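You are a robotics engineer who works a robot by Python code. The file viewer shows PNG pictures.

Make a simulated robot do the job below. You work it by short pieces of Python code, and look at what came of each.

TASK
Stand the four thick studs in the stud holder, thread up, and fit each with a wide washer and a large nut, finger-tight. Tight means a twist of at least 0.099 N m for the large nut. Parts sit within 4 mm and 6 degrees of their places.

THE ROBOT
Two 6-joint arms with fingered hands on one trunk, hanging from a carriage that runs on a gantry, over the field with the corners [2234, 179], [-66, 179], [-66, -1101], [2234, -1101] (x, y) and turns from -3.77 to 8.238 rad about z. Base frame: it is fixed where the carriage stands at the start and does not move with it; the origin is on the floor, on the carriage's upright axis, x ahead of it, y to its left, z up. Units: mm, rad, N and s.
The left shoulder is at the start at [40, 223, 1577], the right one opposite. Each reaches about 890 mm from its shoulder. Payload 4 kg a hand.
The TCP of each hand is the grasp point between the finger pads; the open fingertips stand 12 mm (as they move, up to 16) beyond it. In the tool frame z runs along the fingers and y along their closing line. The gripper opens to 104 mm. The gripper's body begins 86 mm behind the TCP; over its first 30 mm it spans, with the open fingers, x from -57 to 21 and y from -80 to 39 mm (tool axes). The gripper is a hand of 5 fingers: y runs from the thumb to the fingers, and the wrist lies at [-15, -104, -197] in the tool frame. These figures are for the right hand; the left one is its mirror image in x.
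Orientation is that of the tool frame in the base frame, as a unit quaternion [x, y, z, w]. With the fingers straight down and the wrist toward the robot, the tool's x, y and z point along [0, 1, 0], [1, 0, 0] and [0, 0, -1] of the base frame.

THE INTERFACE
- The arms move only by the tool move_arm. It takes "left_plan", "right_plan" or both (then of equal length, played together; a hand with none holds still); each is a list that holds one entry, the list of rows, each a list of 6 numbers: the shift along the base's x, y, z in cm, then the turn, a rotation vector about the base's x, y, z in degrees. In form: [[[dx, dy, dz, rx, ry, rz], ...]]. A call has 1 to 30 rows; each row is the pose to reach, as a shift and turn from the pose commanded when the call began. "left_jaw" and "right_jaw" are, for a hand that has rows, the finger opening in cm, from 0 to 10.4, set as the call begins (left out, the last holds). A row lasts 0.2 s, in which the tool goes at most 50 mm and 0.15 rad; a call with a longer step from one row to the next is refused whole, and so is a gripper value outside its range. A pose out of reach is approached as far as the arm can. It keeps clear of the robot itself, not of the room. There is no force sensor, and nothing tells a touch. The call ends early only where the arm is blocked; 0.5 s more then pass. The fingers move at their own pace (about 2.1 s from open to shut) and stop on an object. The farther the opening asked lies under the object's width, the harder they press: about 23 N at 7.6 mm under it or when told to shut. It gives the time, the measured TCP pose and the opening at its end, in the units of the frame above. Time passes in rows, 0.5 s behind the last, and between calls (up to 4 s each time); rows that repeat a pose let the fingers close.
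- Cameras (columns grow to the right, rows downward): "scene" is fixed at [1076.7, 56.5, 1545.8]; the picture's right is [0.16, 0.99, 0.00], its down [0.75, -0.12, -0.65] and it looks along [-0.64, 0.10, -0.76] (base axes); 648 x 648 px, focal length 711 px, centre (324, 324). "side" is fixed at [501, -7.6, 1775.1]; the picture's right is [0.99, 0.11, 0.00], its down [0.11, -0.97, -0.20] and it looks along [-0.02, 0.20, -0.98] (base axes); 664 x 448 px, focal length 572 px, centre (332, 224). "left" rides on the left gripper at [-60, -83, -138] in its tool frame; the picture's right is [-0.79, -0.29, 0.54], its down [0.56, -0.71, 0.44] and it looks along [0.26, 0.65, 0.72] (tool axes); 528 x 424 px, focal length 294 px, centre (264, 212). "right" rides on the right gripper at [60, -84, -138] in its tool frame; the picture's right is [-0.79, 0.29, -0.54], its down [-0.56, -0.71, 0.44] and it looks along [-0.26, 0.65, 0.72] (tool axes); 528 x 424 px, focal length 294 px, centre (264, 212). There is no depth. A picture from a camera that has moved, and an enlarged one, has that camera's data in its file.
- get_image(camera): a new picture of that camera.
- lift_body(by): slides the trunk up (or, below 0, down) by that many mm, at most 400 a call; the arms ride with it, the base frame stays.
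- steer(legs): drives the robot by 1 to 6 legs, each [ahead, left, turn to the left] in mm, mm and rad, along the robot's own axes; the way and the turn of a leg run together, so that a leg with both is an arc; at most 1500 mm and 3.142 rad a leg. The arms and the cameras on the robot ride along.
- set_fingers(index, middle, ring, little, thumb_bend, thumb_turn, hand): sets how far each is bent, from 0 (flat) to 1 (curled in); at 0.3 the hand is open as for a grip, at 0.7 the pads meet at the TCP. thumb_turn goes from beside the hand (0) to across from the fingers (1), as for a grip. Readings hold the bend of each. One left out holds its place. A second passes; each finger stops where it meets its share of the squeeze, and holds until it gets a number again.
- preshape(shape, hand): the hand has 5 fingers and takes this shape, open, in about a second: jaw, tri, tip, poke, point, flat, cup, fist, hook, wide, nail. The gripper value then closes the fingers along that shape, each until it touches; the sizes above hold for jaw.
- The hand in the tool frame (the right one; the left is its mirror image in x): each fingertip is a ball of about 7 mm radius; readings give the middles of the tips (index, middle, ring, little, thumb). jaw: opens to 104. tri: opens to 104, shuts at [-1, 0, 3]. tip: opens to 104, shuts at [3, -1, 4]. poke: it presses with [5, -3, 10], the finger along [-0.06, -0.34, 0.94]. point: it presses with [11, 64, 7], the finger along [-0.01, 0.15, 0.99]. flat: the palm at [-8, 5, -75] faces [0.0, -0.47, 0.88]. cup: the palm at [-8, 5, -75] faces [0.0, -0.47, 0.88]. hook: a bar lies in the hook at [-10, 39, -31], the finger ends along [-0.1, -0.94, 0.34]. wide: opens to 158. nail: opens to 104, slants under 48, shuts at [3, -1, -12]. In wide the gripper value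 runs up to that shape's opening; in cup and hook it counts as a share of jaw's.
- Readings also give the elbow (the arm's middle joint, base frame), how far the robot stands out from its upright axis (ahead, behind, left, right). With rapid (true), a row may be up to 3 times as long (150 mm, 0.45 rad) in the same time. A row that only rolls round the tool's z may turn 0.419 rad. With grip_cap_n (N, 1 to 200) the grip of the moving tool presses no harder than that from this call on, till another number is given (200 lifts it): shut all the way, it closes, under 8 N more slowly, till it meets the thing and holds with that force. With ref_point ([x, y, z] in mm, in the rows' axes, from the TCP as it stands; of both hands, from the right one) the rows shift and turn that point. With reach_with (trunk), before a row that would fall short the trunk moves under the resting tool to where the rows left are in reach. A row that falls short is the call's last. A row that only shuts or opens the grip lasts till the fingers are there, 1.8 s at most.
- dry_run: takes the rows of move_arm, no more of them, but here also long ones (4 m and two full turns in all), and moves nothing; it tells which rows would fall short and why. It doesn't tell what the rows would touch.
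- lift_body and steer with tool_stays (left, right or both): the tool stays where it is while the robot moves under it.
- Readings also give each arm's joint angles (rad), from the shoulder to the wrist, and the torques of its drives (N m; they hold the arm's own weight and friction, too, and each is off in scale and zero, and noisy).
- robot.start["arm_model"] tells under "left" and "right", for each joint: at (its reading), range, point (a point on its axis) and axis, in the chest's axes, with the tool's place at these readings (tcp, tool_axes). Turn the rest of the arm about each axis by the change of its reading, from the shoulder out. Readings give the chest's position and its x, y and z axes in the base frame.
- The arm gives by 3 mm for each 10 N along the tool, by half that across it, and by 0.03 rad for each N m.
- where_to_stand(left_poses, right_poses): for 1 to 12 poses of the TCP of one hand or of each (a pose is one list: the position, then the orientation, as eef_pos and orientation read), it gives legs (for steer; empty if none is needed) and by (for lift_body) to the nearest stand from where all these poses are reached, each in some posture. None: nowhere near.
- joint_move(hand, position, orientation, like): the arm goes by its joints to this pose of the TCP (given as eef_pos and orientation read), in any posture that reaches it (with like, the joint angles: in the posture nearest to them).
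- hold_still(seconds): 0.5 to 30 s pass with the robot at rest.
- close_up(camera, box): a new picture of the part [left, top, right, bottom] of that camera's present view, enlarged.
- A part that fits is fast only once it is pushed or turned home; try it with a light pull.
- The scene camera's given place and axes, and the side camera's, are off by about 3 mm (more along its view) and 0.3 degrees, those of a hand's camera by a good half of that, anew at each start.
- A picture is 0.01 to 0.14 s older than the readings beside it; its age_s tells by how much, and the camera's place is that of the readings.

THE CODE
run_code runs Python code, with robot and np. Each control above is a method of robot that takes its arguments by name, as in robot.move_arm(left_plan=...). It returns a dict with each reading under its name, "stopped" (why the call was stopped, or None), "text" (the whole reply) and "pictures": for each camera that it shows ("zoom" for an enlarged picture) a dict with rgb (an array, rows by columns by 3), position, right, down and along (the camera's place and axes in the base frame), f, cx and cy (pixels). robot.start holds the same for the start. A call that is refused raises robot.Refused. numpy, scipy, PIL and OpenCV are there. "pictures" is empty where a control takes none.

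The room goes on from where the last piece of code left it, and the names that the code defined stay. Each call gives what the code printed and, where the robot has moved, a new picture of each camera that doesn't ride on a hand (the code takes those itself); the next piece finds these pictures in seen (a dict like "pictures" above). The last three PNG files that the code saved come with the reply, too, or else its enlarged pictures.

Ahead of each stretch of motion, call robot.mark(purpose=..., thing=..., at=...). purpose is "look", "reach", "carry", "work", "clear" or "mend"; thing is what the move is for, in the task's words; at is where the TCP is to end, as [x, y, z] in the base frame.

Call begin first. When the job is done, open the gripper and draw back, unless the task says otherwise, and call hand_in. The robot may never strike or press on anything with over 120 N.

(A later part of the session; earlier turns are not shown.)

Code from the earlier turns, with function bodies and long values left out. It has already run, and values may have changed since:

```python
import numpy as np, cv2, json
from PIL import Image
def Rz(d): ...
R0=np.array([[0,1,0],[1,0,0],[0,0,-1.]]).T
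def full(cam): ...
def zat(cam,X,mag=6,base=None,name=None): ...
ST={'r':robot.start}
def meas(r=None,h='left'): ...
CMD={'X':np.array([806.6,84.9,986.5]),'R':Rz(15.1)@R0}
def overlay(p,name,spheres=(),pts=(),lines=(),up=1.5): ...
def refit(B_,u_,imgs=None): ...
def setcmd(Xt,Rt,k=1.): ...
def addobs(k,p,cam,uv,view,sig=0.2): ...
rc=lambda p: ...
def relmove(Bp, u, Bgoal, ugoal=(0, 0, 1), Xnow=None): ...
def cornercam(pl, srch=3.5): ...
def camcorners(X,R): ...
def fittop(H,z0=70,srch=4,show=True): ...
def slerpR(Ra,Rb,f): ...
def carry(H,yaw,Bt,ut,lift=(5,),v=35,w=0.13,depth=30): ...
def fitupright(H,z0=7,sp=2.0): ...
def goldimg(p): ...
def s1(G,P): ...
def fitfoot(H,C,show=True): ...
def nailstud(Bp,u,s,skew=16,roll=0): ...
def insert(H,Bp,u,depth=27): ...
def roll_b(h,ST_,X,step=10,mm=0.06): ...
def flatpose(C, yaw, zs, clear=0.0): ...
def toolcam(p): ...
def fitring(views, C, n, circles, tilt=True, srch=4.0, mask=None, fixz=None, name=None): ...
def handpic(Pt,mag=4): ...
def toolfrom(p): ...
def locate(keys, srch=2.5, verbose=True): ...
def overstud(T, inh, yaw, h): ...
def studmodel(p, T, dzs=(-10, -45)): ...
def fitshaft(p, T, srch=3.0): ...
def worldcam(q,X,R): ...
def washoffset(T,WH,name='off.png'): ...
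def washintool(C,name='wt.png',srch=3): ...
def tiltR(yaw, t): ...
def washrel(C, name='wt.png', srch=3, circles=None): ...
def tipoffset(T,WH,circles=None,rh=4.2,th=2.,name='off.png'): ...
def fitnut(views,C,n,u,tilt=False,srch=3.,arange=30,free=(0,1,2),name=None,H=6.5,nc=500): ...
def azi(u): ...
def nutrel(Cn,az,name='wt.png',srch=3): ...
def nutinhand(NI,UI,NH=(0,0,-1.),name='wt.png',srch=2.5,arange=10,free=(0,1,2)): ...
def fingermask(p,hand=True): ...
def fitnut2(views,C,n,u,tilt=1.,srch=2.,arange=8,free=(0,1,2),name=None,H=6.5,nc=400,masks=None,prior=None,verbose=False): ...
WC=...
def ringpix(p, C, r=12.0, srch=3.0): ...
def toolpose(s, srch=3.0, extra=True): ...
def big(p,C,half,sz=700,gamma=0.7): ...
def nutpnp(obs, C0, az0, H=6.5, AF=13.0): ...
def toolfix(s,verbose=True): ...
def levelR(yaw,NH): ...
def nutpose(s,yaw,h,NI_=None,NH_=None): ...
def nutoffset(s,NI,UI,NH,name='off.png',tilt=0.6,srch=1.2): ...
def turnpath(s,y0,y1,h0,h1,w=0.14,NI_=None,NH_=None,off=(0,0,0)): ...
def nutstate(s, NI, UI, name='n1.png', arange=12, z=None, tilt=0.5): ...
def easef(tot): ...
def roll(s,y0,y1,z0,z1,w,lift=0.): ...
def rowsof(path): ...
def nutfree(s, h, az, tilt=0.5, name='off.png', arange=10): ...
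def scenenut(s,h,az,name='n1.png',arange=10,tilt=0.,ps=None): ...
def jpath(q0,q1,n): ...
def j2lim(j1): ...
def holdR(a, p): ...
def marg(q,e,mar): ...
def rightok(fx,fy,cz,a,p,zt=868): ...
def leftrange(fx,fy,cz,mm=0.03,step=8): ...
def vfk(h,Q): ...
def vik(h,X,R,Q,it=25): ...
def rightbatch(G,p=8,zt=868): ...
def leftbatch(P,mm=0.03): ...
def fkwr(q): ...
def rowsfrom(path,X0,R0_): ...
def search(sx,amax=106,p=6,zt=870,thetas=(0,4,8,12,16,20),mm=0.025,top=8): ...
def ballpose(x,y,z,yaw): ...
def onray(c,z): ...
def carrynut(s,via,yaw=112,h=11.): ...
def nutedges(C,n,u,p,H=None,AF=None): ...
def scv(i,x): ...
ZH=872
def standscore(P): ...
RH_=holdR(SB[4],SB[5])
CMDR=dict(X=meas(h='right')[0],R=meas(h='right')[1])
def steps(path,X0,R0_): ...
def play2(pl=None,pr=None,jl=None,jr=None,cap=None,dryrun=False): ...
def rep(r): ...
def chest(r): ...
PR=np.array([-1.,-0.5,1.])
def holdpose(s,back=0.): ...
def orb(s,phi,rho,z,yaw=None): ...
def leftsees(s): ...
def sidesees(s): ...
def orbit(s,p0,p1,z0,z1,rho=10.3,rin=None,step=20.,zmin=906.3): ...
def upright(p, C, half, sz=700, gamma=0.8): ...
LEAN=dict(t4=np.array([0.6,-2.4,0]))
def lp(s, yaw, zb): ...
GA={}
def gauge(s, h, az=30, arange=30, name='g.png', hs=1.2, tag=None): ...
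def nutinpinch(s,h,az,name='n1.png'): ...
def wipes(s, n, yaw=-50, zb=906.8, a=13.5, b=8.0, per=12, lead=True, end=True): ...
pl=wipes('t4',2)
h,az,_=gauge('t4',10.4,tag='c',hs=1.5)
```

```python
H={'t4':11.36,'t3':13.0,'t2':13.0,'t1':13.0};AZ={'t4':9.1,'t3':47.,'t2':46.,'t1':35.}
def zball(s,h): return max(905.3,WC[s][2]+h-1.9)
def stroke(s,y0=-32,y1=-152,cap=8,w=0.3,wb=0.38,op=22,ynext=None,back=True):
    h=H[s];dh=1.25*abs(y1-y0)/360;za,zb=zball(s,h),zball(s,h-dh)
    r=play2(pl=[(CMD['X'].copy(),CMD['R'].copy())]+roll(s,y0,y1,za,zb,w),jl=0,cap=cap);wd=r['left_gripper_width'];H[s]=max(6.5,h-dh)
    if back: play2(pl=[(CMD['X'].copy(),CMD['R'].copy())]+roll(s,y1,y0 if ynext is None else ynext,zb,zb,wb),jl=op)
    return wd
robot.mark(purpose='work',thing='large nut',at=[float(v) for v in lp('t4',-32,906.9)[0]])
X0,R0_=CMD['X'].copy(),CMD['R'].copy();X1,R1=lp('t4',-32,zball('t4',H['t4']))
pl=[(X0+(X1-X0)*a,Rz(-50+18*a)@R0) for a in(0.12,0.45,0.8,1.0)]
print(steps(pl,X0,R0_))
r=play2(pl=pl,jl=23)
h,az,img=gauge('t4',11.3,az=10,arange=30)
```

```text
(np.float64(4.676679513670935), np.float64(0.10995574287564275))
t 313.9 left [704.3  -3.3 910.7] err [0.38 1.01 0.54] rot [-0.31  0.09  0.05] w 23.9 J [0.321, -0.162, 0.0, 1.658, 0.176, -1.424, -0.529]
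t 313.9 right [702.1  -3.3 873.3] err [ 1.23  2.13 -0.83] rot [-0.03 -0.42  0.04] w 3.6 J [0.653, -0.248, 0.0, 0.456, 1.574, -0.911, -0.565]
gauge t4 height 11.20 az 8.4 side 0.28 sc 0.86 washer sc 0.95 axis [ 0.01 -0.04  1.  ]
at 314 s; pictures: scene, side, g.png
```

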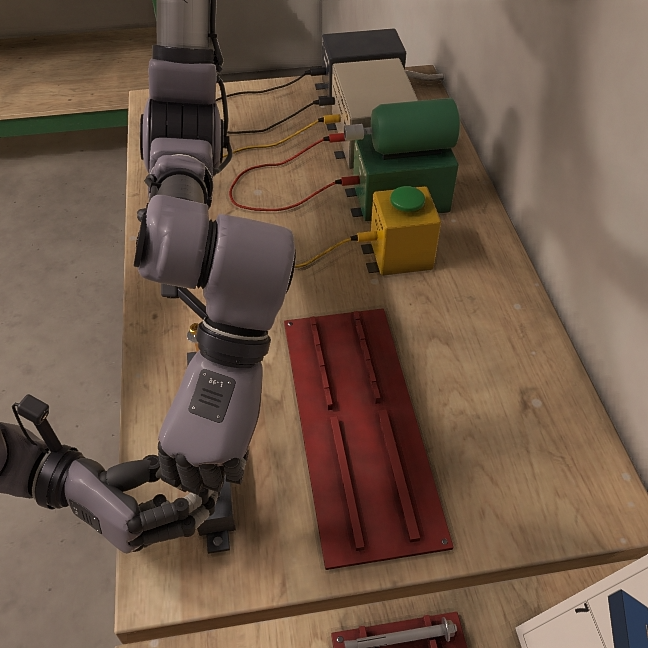

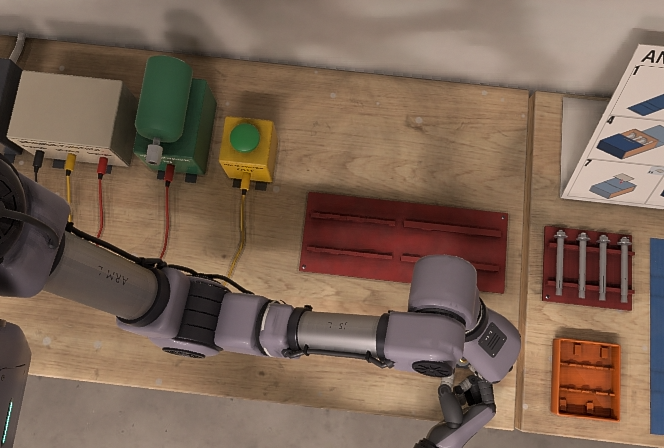

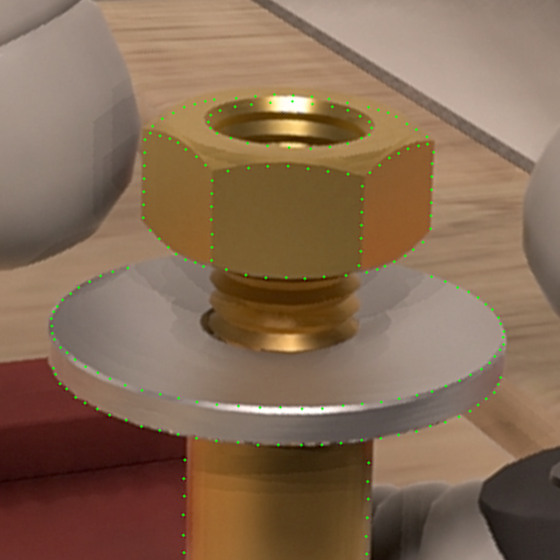

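```python
H['t4']=11.25
for i in range(3):
    wd=stroke('t4')
    print('width',wd)
h,az,img=gauge('t4',H['t4'],az=10,arange=30)
```

```text
t 316.7 left [700.7  -7.7 910.2] err [0.08 1.69 0.57] rot [ 0.39 -0.24 -0.01] w 9.4 J [1.045, -0.15, 0.0, 0.393, 0.311, -1.962, -2.464]
t 316.7 right [701.1  -2.8 872.7] err [ 0.23  2.63 -1.43] rot [ 0.07 -0.29  0.03] w 3.2 J [0.651, -0.25, 0.0, 0.456, 1.574, -0.909, -0.567]
t 319.8 left [705.5  -4.9 910.3] err [ 1.58 -0.59  0.67] rot [-0.25 -0.27  0.31] w 22.7 J [0.321, -0.166, 0.0, 1.656, 0.169, -1.417, -0.529]
t 319.8 right [700.8  -2.6 873. ] err [-0.07  2.83 -1.13] rot [ 0.13 -0.34  0.1 ] w 3.2 J [0.653, -0.25, 0.0, 0.456, 1.574, -0.913, -0.565]
width 9.4
t 322.5 left [700.6 -10.3 909.7] err [-0.02 -0.91  0.48] rot [-0.04  0.16  0.15] w 8.9 J [1.105, -0.148, 0.0, 0.269, 0.319, -1.906, -2.482]
t 322.5 right [700.4  -1.3 873.8] err [-0.47  4.13 -0.33] rot [ 0.07 -0.29  0.03] w 3.2 J [0.648, -0.251, 0.0, 0.466, 1.569, -0.909, -0.559]
t 325.5 left [703.9  -2.4 910.6] err [-0.02  1.91  1.38] rot [-0.21  0.14  0.15] w 21.3 J [0.321, -0.164, 0.0, 1.656, 0.173, -1.421, -0.531]
t 325.5 right [700.9  -3.  874.7] err [0.03 2.43 0.57] rot [ 0.31 -0.37  0.15] w 3.3 J [0.656, -0.25, 0.0, 0.443, 1.581, -0.913, -0.574]
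width 8.9
t 328.2 left [701.5  -9.4 910.2] err [ 0.88 -0.01  1.4 ] rot [-0.16 -0.04 -0.1 ] w 7.6 J [1.147, -0.148, 0.0, 0.182, 0.323, -1.859, -2.501]
t 328.2 right [699.3  -0.9 873.6] err [-1.57  4.53 -0.53] rot [ 0.29 -0.27  0.03] w 2.8 J [0.648, -0.253, 0.0, 0.461, 1.571, -0.909, -0.564]
t 331.3 left [705.1  -2.2 908.7] err [ 1.18  2.11 -0.1 ] rot [-0.06  0.1   0.41] w 23.1 J [0.319, -0.166, 0.0, 1.655, 0.169, -1.419, -0.527]
t 331.3 right [700.5  -1.9 874.3] err [-0.37  3.53  0.17] rot [ 0.29 -0.27  0.03] w 2.8 J [0.649, -0.251, 0.0, 0.461, 1.573, -0.911, -0.562]
width 7.6
gauge t4 height 10.07 az 37.5 side 0.11 sc 0.69 washer sc 0.97 axis [ 0.   -0.05  1.  ]
at 331 s; pictures: scene, side, g.png
```

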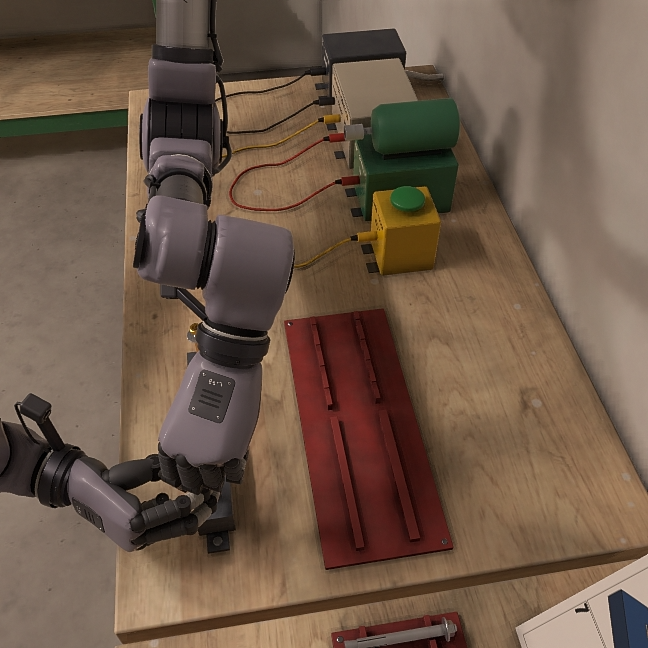

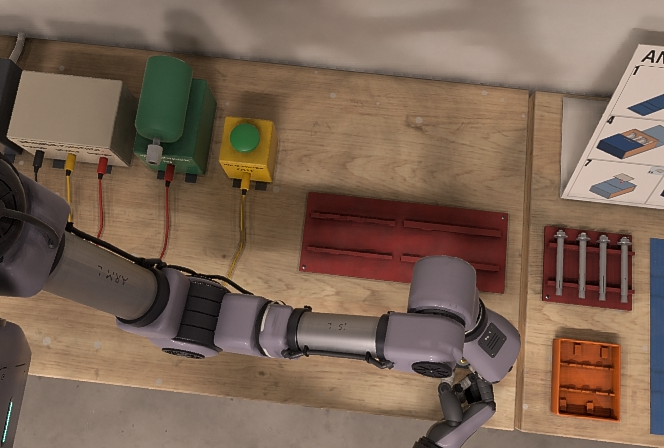

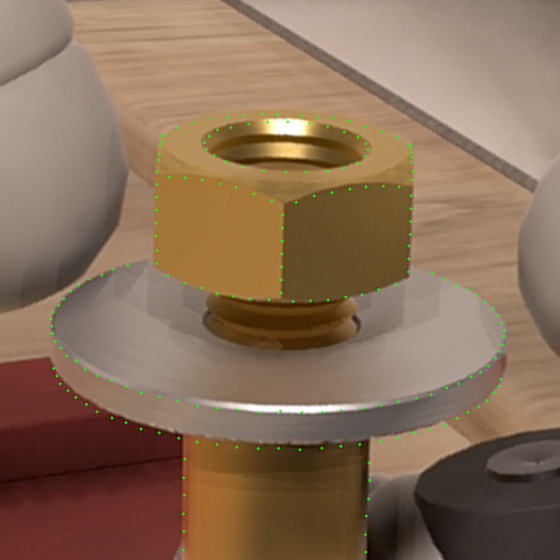

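```python
H['t4']=10.05
for y1 in(-152,-150,-148,-146):
    print(y1,end=' ');play2(pl=roll('t4',-32,y1,904.8,904.8,0.3),dryrun=True)
for y0 in(-30,-28,-26):
    print(y0,end=' ');play2(pl=roll('t4',-32,y0,904.8,904.8,0.3),dryrun=True)
print(chest(ST['r']))
for j in robot.start['arm_model']['left']['joints'] if 'joints' in robot.start['arm_model']['left'] else [robot.start['arm_model']['left']]: print(j)
a=full('right');b=full('left')
Image.fromarray(np.hstack([a['rgb'],b['rgb']])).resize((1584,636)).save('a.png')
```

```text
-152 DRY every row is in reach
-150 DRY every row is in reach
-148 DRY every row is in reach
-146 DRY every row is in reach
-30 DRY every row is in reach
-28 DRY every row is in reach
-26 DRY every row is in reach
[ 146.3 -161.4    0.  1344.5]
{'at': [0.04643, 0.2707, 0.0, 1.78373, 0.24138, -1.17722, 0.06109], 'range': [[-1.15192, 2.96706], [-0.40143, 2.56563], [0.0, 0.0], [0.03491, 2.51327], [-2.86234, 2.86234], [-2.00713, 2.00713], [-3.00197, 3.00197]], 'point': [[40.0, 152.3, 0.0], [40.0, 223.0, 0.0], [44.6, 250.6, -99.4], [85.6, 315.0, -329.8], [188.9, 317.3, -333.4], [395.1, 367.9, -278.9], [428.2, 367.9, -322.8]], 'axis': [[0.0, -1.0, 0.0], [0.9989, 0.0, 0.0464], [0.0, 0.0, 0.0], [0.0124, -0.9636, -0.2671], [-0.9669, 0.0565, -0.2487], [-0.0488, -0.9981, -0.0368], [-0.6019, 0.0, 0.7986]], 'slides': [False, False, False, False, False, False, False], 'tcp': [499.5, 352.9, -476.1], 'tool_axes': [[0.0, 1.0, 0.0], [1.0, 0.0, 0.0001], [0.0001, 0.0, -1.0]]}
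at 331 s; pictures: scene, side, a.png
```

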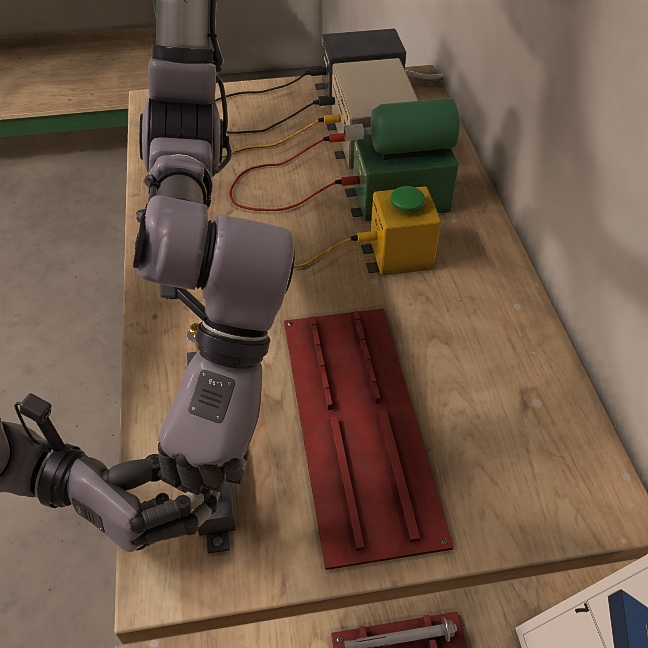

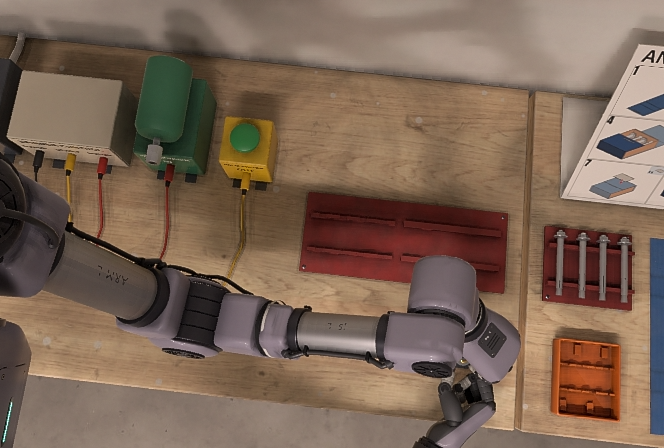

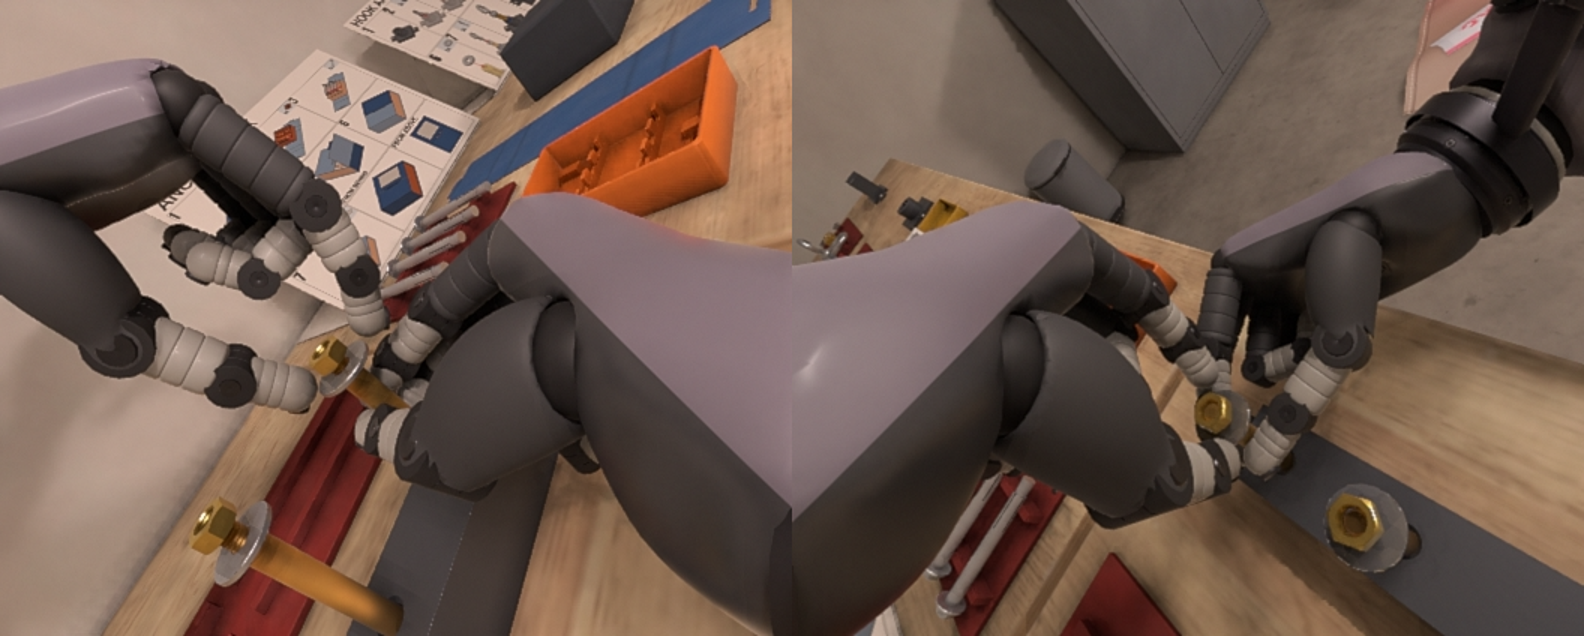

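```python
def zball(s,h): return max(905.0,WC[s][2]+h-3.0)
def back(s,y1,y0,op=22,wb=0.38):
    zb=zball(s,H[s]);return play2(pl=[(CMD['X'].copy(),CMD['R'].copy())]+roll(s,y1,y0,zb,zb,wb),jl=op)
ims=[]
for i in range(3):
    wd=stroke('t4',-32,-149,back=False)
    X,R=meas();p=zat('left',WC['t4']+LEAN['t4']+[0,0,7],4,full('left'));ims.append(cv2.resize(p['rgb'],(500,400)))
    back('t4',-149,-32)
    h,az,img=gauge('t4',H['t4'],az=30,arange=30);H['t4']=h
Image.fromarray(np.hstack(ims)).save('a.png')
```

```text
t 333.9 left [701.6 -11.6 909.6] err [ 0.8 -2.2  1.3] rot [-0.24  0.27 -0.23] w 12.2 J [1.047, -0.141, 0.0, 0.393, 0.346, -1.953, -2.424]
t 333.9 right [699.8  -0.4 873.5] err [-1.07  5.03 -0.63] rot [ 0.29 -0.27  0.03] w 2.8 J [0.649, -0.253, 0.0, 0.459, 1.571, -0.909, -0.564]
t 336.8 left [704.2  -3.  910.1] err [0.28 1.31 1.8 ] rot [-0.16  0.04  0.15] w 22.8 J [0.319, -0.164, 0.0, 1.656, 0.173, -1.421, -0.531]
t 336.8 right [699.8  -0.  874.4] err [-1.07  5.43  0.27] rot [ 0.29 -0.27  0.03] w 3.1 J [0.649, -0.251, 0.0, 0.461, 1.573, -0.911, -0.562]
gauge t4 height 9.59 az 45.6 side 0.45 sc 0.74 washer sc 0.95 axis [-0.   -0.03  1.  ]
t 339.5 left [701.1 -10.8 908.8] err [ 0.3 -1.4  0.5] rot [-0.1   0.06  0.18] w 6.6 J [1.031, -0.143, 0.0, 0.424, 0.346, -1.963, -2.412]
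t 339.5 right [699.    0.7 873.7] err [-1.87  6.13 -0.43] rot [ 0.31 -0.37  0.15] w 2.0 J [0.648, -0.255, 0.0, 0.459, 1.573, -0.909, -0.564]
t 343.0 left [704.4  -3.9 908.6] err [0.48 0.41 0.3 ] rot [ 0.1   0.06 -0.  ] w 25.2 J [0.323, -0.171, 0.0, 1.649, 0.162, -1.417, -0.534]
t 343.0 right [698.8   0.3 873.9] err [-2.07  5.73 -0.23] rot [ 0.42 -0.35  0.27] w 2.3 J [0.648, -0.253, 0.0, 0.459, 1.573, -0.911, -0.564]
gauge t4 height 9.06 az 46.6 side 0.42 sc 0.71 washer sc 0.95 axis [ 0.01 -0.03  1.  ]
t 345.6 left [702.4 -10.2 908.2] err [ 1.6 -0.8 -0.1] rot [-0.1   0.06  0.08] w 10.6 J [1.059, -0.141, 0.0, 0.368, 0.347, -1.937, -2.423]
t 345.6 right [699.    1.2 873.9] err [-1.87  6.63 -0.23] rot [ 0.41 -0.25  0.15] w 2.4 J [0.648, -0.255, 0.0, 0.457, 1.573, -0.909, -0.564]
t 348.5 left [705.2  -3.  909.5] err [1.28 1.31 1.2 ] rot [-0.1  -0.06  0.15] w 20.9 J [0.321, -0.169, 0.0, 1.656, 0.166, -1.421, -0.531]
t 348.5 right [698.7   1.5 873.6] err [-2.17  6.93 -0.53] rot [ 0.42 -0.35  0.27] w 2.8 J [0.648, -0.255, 0.0, 0.459, 1.573, -0.911, -0.562]
gauge t4 height 8.86 az 13.4 side 0.15 sc 0.79 washer sc 0.96 axis [ 0.01 -0.03  1.  ]
at 349 s; pictures: scene, side, g.png, a.png
```

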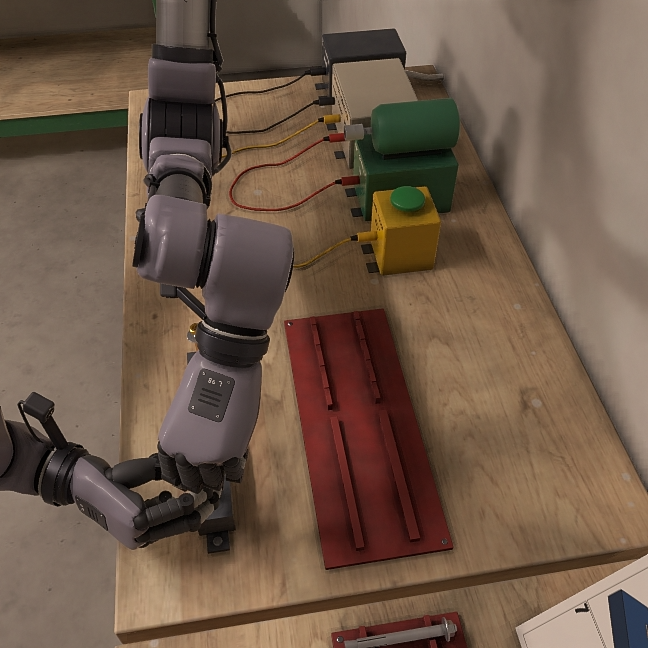

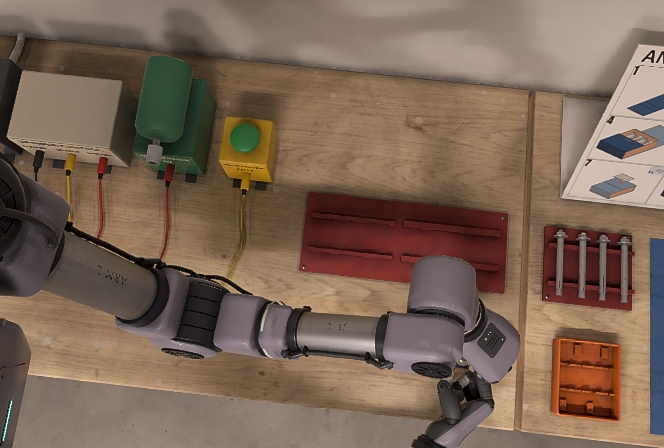

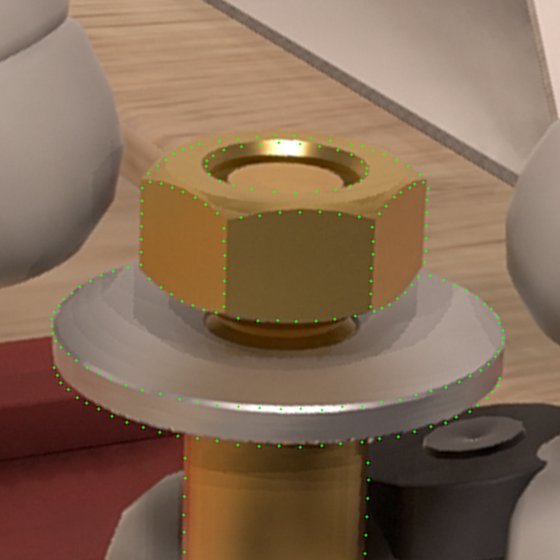

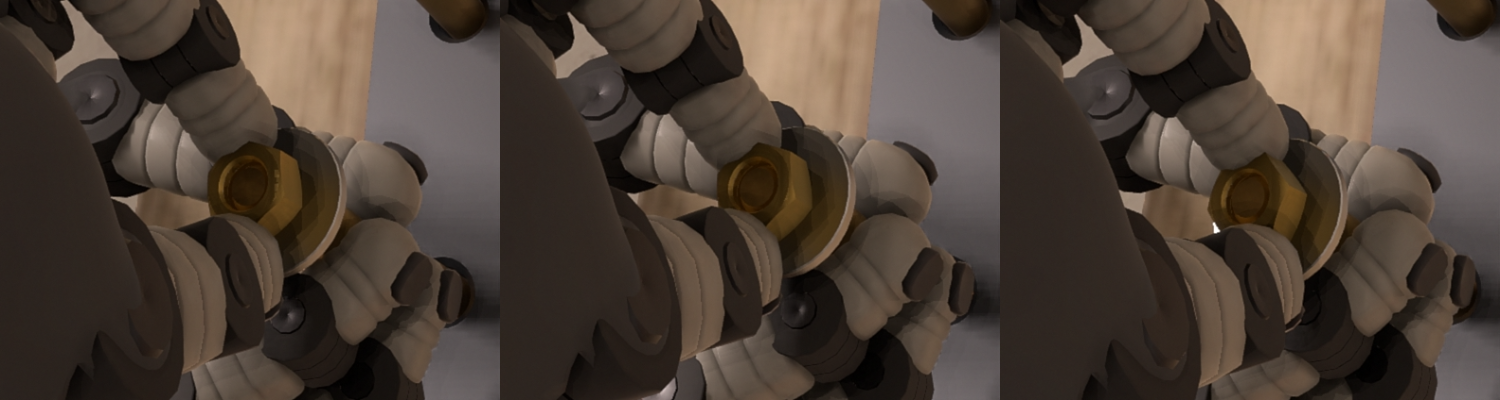

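```python
print([k for k in ST['r'].keys()])
TQ=[]
def tq(r): return np.array(r['left_drive torques'] if 'left_drive torques' in r else [v for k,v in r.items() if 'left' in k and 'torque' in k][0])
def tqr(r): return np.array([v for k,v in r.items() if 'right' in k and 'torque' in k][0])
H['t4']=8.83
for i in range(4):
    wd=stroke('t4',-32,-149,back=False);TQ.append((tq(ST['r']),tqr(ST['r'])));print('torques',TQ[-1])
    back('t4',-149,-32)
    h,az,img=gauge('t4',H['t4'],az=30,arange=30,hs=0.9);H['t4']=(h+H['t4'])/2
```

```text
['stopped', 'text', 't', 'left_eef_pos', 'left_orientation', 'left_gripper_width', 'left_shape', 'left_bend', 'left_fingertips', 'left_joint angles', 'left_joint torques', 'left_elbow', 'right_eef_pos', 'right_orientation', 'right_gripper_width', 'right_shape', 'right_bend', 'right_fingertips', 'right_joint angles', 'right_joint torques', 'right_elbow', "left joints allow a turn about the tool's z of", 'trunk travel left (down, up)', 'robot x, y, heading', 'stands out', 'chest position', 'chest axes', 'pictures']
t 351.5 left [700.4  -8.4 908.6] err [-0.4  1.   0.3] rot [ 0.01  0.26 -0.23] w 9.0 J [1.047, -0.141, 0.0, 0.394, 0.34, -1.953, -2.421]
t 351.5 right [698.5   1.8 873.6] err [-2.37  7.23 -0.53] rot [ 0.42 -0.35  0.27] w 2.8 J [0.648, -0.255, 0.0, 0.459, 1.573, -0.911, -0.564]
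torques (array([22.03,  0.9 ,  0.71,  5.12, -1.16, -0.97,  0.29]), array([18.73,  3.58,  0.2 ,  8.65,  0.7 ,  0.56,  0.08]))
t 354.5 left [705.3  -3.3 908.4] err [1.38 1.01 0.1 ] rot [-0.1  -0.06  0.05] w 23.9 J [0.321, -0.168, 0.0, 1.653, 0.168, -1.417, -0.531]
t 354.5 right [698.8   1.7 873.7] err [-2.07  7.13 -0.43] rot [ 0.42 -0.35  0.27] w 0.5 J [0.648, -0.255, 0.0, 0.459, 1.573, -0.911, -0.562]
gauge t4 height 8.49 az 19.1 side 0.17 sc 0.73 washer sc 0.97 axis [-0.   -0.05  1.  ]
t 357.2 left [701.8  -9.2 908.7] err [1.  0.2 0.4] rot [-0.04  0.16 -0.08] w 12.9 J [1.049, -0.143, 0.0, 0.387, 0.342, -1.948, -2.419]
t 357.2 right [698.8   1.6 873.7] err [-2.07  7.03 -0.43] rot [ 0.42 -0.35  0.27] w 0.1 J [0.648, -0.255, 0.0, 0.459, 1.573, -0.911, -0.564]
torques (array([22.1 ,  0.25,  0.66,  6.05, -1.02, -0.7 ,  0.28]), array([18.96,  2.72,  0.73,  7.55,  0.53,  0.13,  0.16]))
t 360.1 left [704.4  -3.8 910.2] err [0.48 0.51 1.9 ] rot [-0.37  0.19  0.41] w 23.7 J [0.321, -0.171, 0.0, 1.656, 0.162, -1.421, -0.524]
t 360.1 right [698.6   2.  873.8] err [-2.27  7.43 -0.33] rot [ 0.42 -0.35  0.27] w 0.9 J [0.648, -0.255, 0.0, 0.459, 1.571, -0.911, -0.562]
gauge t4 height 7.94 az 21.7 side 0.24 sc 0.71 washer sc 0.96 axis [ 0.01 -0.03  1.  ]
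t 363.1 left [700.9  -9.7 908.8] err [ 0.1 -0.3  0.5] rot [0.06 0.1  0.08] w 11.5 J [1.028, -0.143, 0.0, 0.431, 0.342, -1.965, -2.41]
t 363.1 right [697.9   1.8 873.1] err [-2.97  7.23 -1.03] rot [ 0.42 -0.35  0.27] w 0.8 J [0.648, -0.257, 0.0, 0.459, 1.571, -0.909, -0.562]
torques (array([21.27,  1.38,  0.67,  5.53, -1.15, -0.66,  0.26]), array([18.98,  4.03,  0.99,  7.82,  0.57,  0.55,  0.16]))
t 366.1 left [705.1  -2.1 909.8] err [1.18 2.21 1.5 ] rot [0.1  0.06 0.15] w 23.3 J [0.321, -0.169, 0.0, 1.653, 0.166, -1.419, -0.532]
t 366.1 right [698.1   1.7 873.2] err [-2.77  7.13 -0.93] rot [ 0.42 -0.35  0.27] w 0.0 J [0.648, -0.255, 0.0, 0.459, 1.573, -0.911, -0.562]
gauge t4 height 7.42 az 16.1 side -0.25 sc 0.78 washer sc 0.97 axis [ 0.01 -0.04  1.  ]
t 368.8 left [701.7  -9.1 909.9] err [0.9 0.3 1.6] rot [ 0.17  0.3  -0.23] w 9.1 J [1.068, -0.143, 0.0, 0.347, 0.34, -1.93, -2.428]
t 368.8 right [698.2   1.9 873.3] err [-2.67  7.33 -0.83] rot [ 0.42 -0.35  0.27] w 0.0 J [0.648, -0.257, 0.0, 0.459, 1.573, -0.909, -0.562]
torques (array([22.51,  1.22,  0.83,  5.63, -1.31, -0.73,  0.34]), array([18.84,  3.95,  0.69,  7.73,  0.52,  0.32,  0.06]))
t 371.8 left [705.3  -2.8 908.9] err [1.38 1.51 0.6 ] rot [0.1  0.06 0.31] w 23.2 J [0.321, -0.173, 0.0, 1.651, 0.159, -1.417, -0.529]
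t 371.8 right [697.9   2.  873.2] err [-2.97  7.43 -0.93] rot [ 0.42 -0.35  0.27] w 0.0 J [0.648, -0.255, 0.0, 0.459, 1.573, -0.911, -0.564]
gauge t4 height 7.00 az 19.5 side -0.03 sc 0.67 washer sc 0.98 axis [ 0.   -0.04  1.  ]
at 372 s; pictures: scene, side, g.png
```

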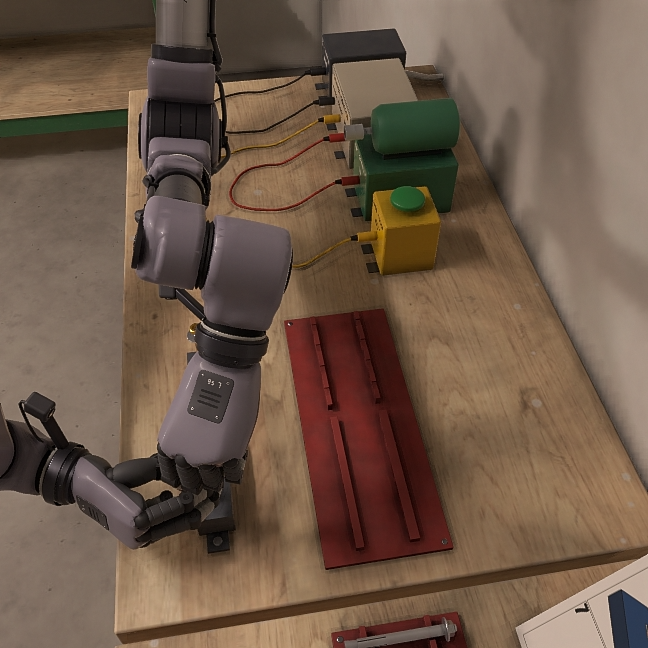

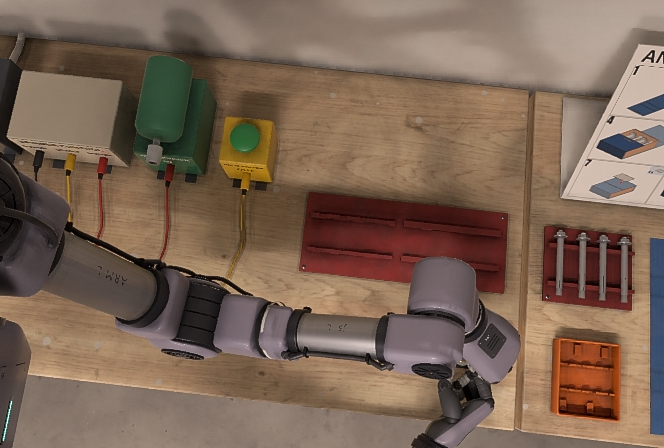

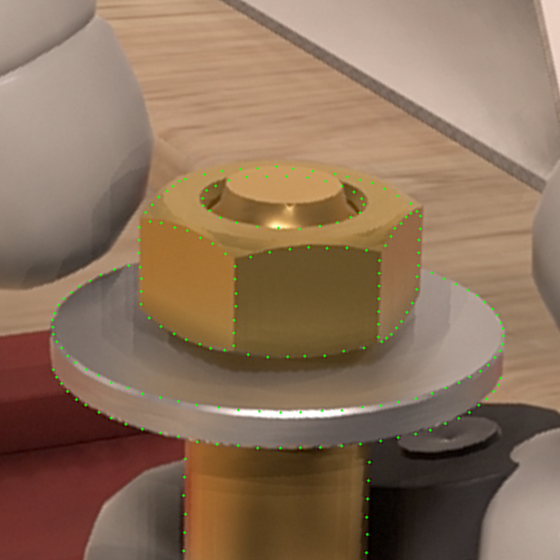

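```python
r=ST['r'];print(r['right_bend'],r['right_fingertips'],r['left_bend'],r['left_fingertips'])
X,R=meas(r,'right')
print('PR',PR)
sh=WC['t4']+LEAN['t4']*0.75;sh[2]=872
print('shaft in right tool',R.T@(sh-X))
b=full('left');a=full('right');sc=full('scene')
z1=zat('left',sh,3,b);z2=zat('right',sh,3,a);z3=zat('scene',sh,6,sc)
Image.fromarray(np.hstack([cv2.resize(z1['rgb'],(660,530)),cv2.resize(z2['rgb'],(660,530)),cv2.resize(z3['rgb'],(530,530))])).save('a.png')
```

```text
[0.71, 0.71, 1.0, 1.0, 0.68, 1.0] [[5.7, 1.7, 2.6], [-9.4, 1.7, 3.0], [-26.2, -3.9, -66.7], [-42.6, -6.9, -70.2], [0.2, -7.0, 1.4]] [0.62, 0.93, 0.95, 0.96, 0.61, 1.0] [[-6.8, 16.4, 4.6], [9.6, -3.9, -47.2], [25.9, -7.7, -55.9], [41.6, -10.2, -61.3], [1.4, -19.2, 3.1]]
PR [-1.  -0.5  1. ]
shaft in right tool [-2.18  0.88 -7.37]
at 372 s; pictures: a.png
```

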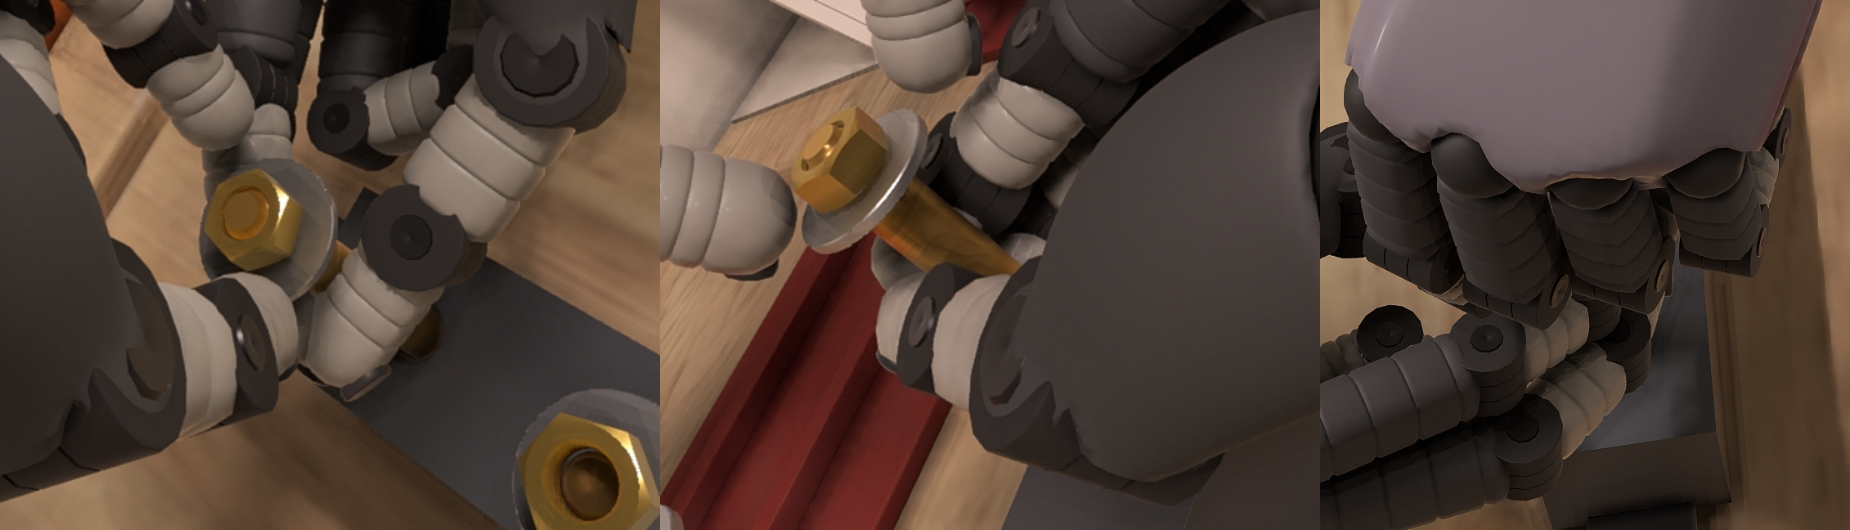

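```python
H['t4']=7.03
wd=stroke('t4',-32,-149,back=False);print('torques',tq(ST['r']))
LEAN['t4']=np.array([0.5,-1.0,0.])
zb=zball('t4',H['t4']);pl=[(CMD['X'].copy(),CMD['R'].copy())]+roll('t4',-149,-32,zb,zb,0.38,lift=0.8)
XR=CMDR['X']-RH_[:,2]*1.0
pr=[(CMDR['X']+(XR-CMDR['X'])*min(1,i/3),RH_) for i in range(len(pl))]
r=play2(pl=pl,pr=pr,jl=23,jr=18)
h,az,img=gauge('t4',H['t4'],az=30,arange=30,hs=0.6,tag='a')
def shaftintool(s,tag='a'):
    p,W,n,x=GA[tag];Xp,Rp=toolfrom(full('right'),'right') if False else meas(None,'right')
    S=W+n*((ZH-W[2])/n[2]);t=Rp.T@(S-Xp);print('washer at',W-WC[s],'shaft in right tool',t,'tips',np.array(ST['r']['right_fingertips'])[[0,1,4]].tolist());return t
shaftintool('t4');leftsees('t4')
```

```text
t 374.7 left [701.4 -11.4 909.7] err [ 0.6 -2.   1.4] rot [ 0.01  0.26 -0.23] w 8.4 J [1.07, -0.145, 0.0, 0.346, 0.344, -1.929, -2.428]
t 374.7 right [698.1   2.2 873.2] err [-2.77  7.63 -0.93] rot [ 0.42 -0.35  0.27] w 0.0 J [0.648, -0.257, 0.0, 0.457, 1.573, -0.909, -0.564]
torques [21.71  2.88  0.72  5.38 -1.47 -0.31  0.16]
t 378.4 left [703.4  -2.3 907.8] err [ 0.38  0.21 -0.5 ] rot [-0.14 -0.21 -0.1 ] w 24.6 J [0.318, -0.161, 0.0, 1.663, 0.176, -1.422, -0.534]
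t 378.4 right [701.9  -6.9 872.6] err [ 0.81 -0.51 -1.66] rot [-0.03 -0.42  0.04] w 18.6 J [0.696, -0.241, 0.0, 0.368, 1.62, -0.915, -0.618]
gauge t4 height 6.79 az 21.3 side 0.22 sc 0.68 washer sc 0.96 axis [ 0. -0.  1.]
washer at [ 0.73  2.43 -1.14] shaft in right tool [ 0.3  -0.4   6.49] tips [[6.6, 16.2, 3.1], [-9.6, 16.0, 4.6], [-0.1, -17.0, 2.7]]
left sees washer off [-1.56  0.19] sc 0.55 z err 0.6
at 378 s; pictures: scene, side, g.png
```

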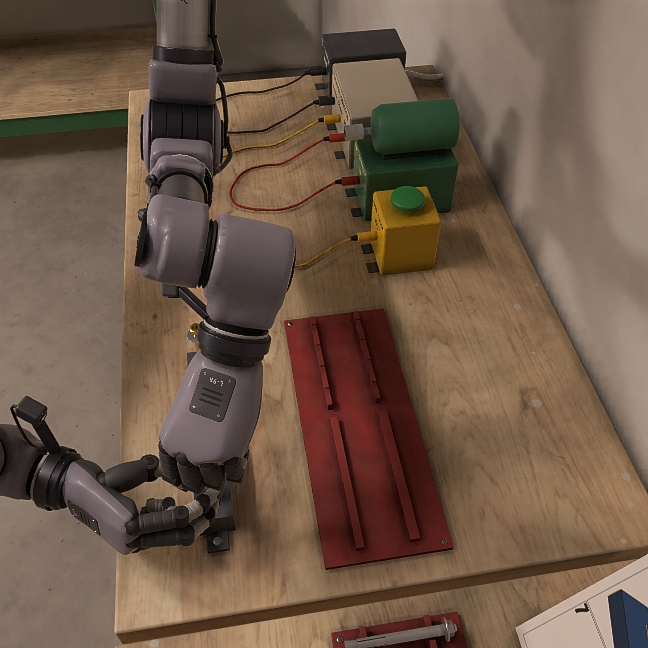

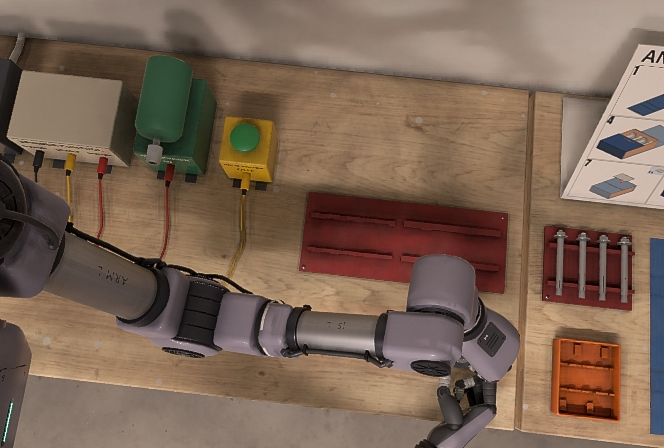

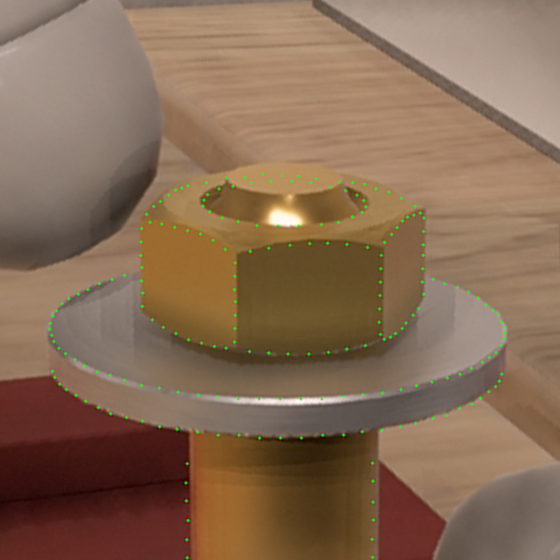

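```python
X,R=meas(None,'right');tips=[X+R@np.array(ST['r']['right_fingertips'][i]) for i in(0,1,4)]
print(tips)
sh=WC['t4'].copy();sh[2]=872
outs=[]
for cam,zf in(('left',3),('scene',6),('side',6),('right',3)):
    b=full(cam);p=zat(cam,sh+[0,0,8],zf,b);q=big(p,sh+[0,0,8],32,480);q['rgb']=q['show']
    overlay(q,'tmp.jpg',spheres=[(t,7) for t in tips],pts=[WC['t4']+12*np.array([np.cos(a),np.sin(a),0]) for a in np.linspace(0,6.28,40)]+[np.r_[WC['t4'][:2],z] for z in np.arange(840,897,3.)],up=1);outs.append(np.array(Image.open('tmp.jpg')))
Image.fromarray(np.hstack(outs)).save('a.png')
```

```text
[array([716.8 ,   0.5 , 878.83]), array([716.88,  -0.24, 862.57]), array([684.73,  -8.  , 872.01])]
at 378 s; pictures: a.png
```

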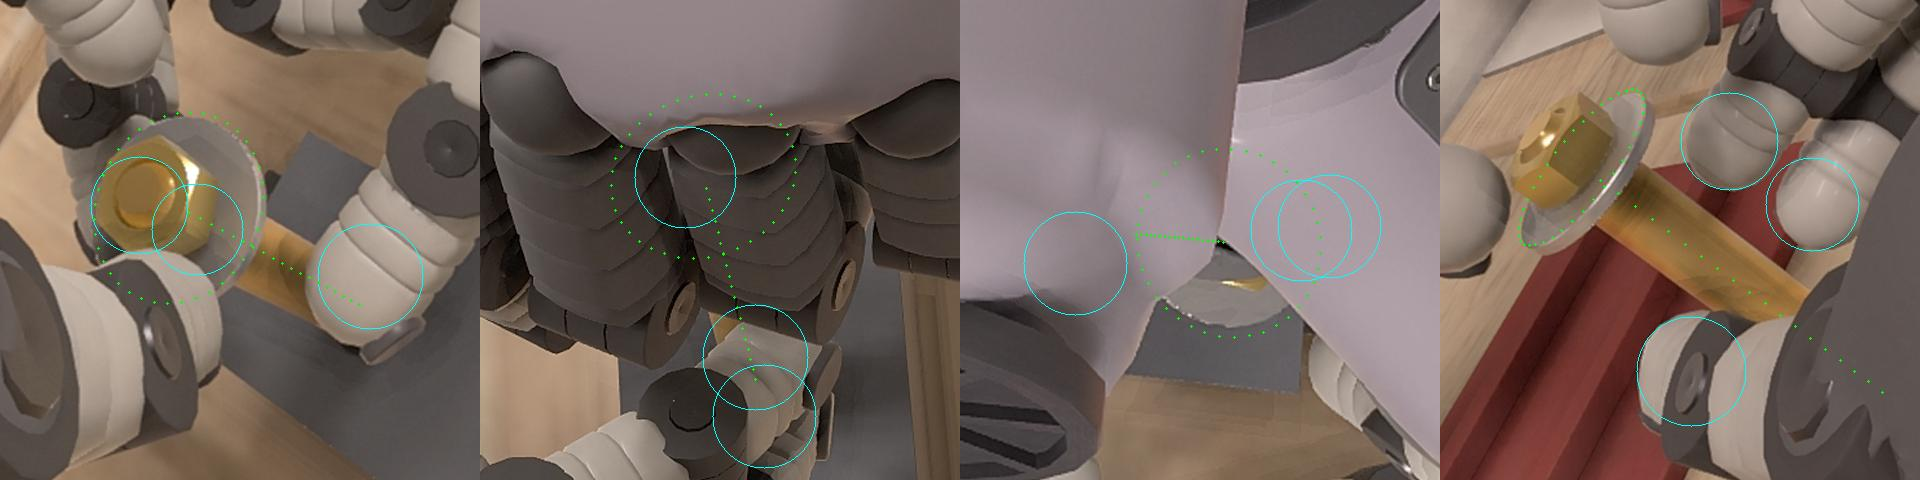

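```python
robot.mark(purpose='work',thing='large nut',at=[float(v) for v in CMD['X']])
XR=CMDR['X']+RH_[:,2]*2.3+np.array([-0.4,0,0.5])
r=play2(pr=[(XR,RH_)])
r=play2(pr=[(XR,RH_)],jr=0,cap=200)
print(r['right_fingertips'])
LEAN['t4']=np.zeros(3)
h,az,img=gauge('t4',6.7,az=30,arange=30,hs=0.6,tag='a');shaftintool('t4');leftsees('t4')
def gripview(s,cams=(('left',3),('side',6),('right',3)),name='a.png'):
    X,R=meas(None,'right');tips=[X+R@np.array(ST['r']['right_fingertips'][i]) for i in(0,1,4)];sh=WC[s].copy();sh[2]=885;outs=[]
    for cam,zf in cams:
        b=full(cam);p=zat(cam,sh,zf,b)
        if p is None: continue
        q=big(p,sh,32,520);q['rgb']=q['show']
        overlay(q,'tmp.jpg',spheres=[(t,7) for t in tips],pts=[WC[s]+12*np.array([np.cos(a),np.sin(a),0]) for a in np.linspace(0,6.28,40)]+[np.r_[WC[s][:2],z] for z in np.arange(840,897,3.)],up=1);outs.append(np.array(Image.open('tmp.jpg')))
    Image.fromarray(np.hstack(outs)).save(name)
gripview('t4')
```

```text
t 378.9 left [703.4  -2.3 907.7] err [ 0.38  0.21 -0.6 ] rot [-0.14 -0.21 -0.1 ] w 24.6 J [0.318, -0.161, 0.0, 1.663, 0.178, -1.421, -0.536]
t 378.9 right [700.5  -4.1 871.7] err [ 0.31  0.07 -2.75] rot [ 0.13 -0.34  0.1 ] w 18.6 J [0.717, -0.241, 0.0, 0.321, 1.644, -0.915, -0.651]
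t 380.0 left [703.5  -2.3 907.8] err [ 0.48  0.21 -0.5 ] rot [-0.14 -0.21 -0.1 ] w 24.6 J [0.318, -0.161, 0.0, 1.663, 0.178, -1.421, -0.536]
t 380.0 right [700.7  -4.  872. ] err [ 0.51  0.17 -2.45] rot [ 0.13 -0.34  0.1 ] w 4.1 J [0.717, -0.241, 0.0, 0.323, 1.644, -0.915, -0.651]
[[5.8, 7.4, 4.2], [-10.2, 8.5, 3.7], [-25.9, -7.7, -57.4], [-41.4, -8.9, -64.7], [-0.2, -9.5, 1.2]]
gauge t4 height 6.97 az 21.7 side 0.42 sc 0.64 washer sc 0.93 axis [ 0.01 -0.02  1.  ]
washer at [ 0.83 -0.38 -1.72] shaft in right tool [ 0.16 -0.42  1.19] tips [[5.8, 7.4, 4.2], [-10.2, 8.5, 3.7], [-0.2, -9.5, 1.2]]
left sees washer off [ 0.21 -1.78] sc 0.53 z err 0.7
at 380 s; pictures: scene, side, g.png, a.png
```

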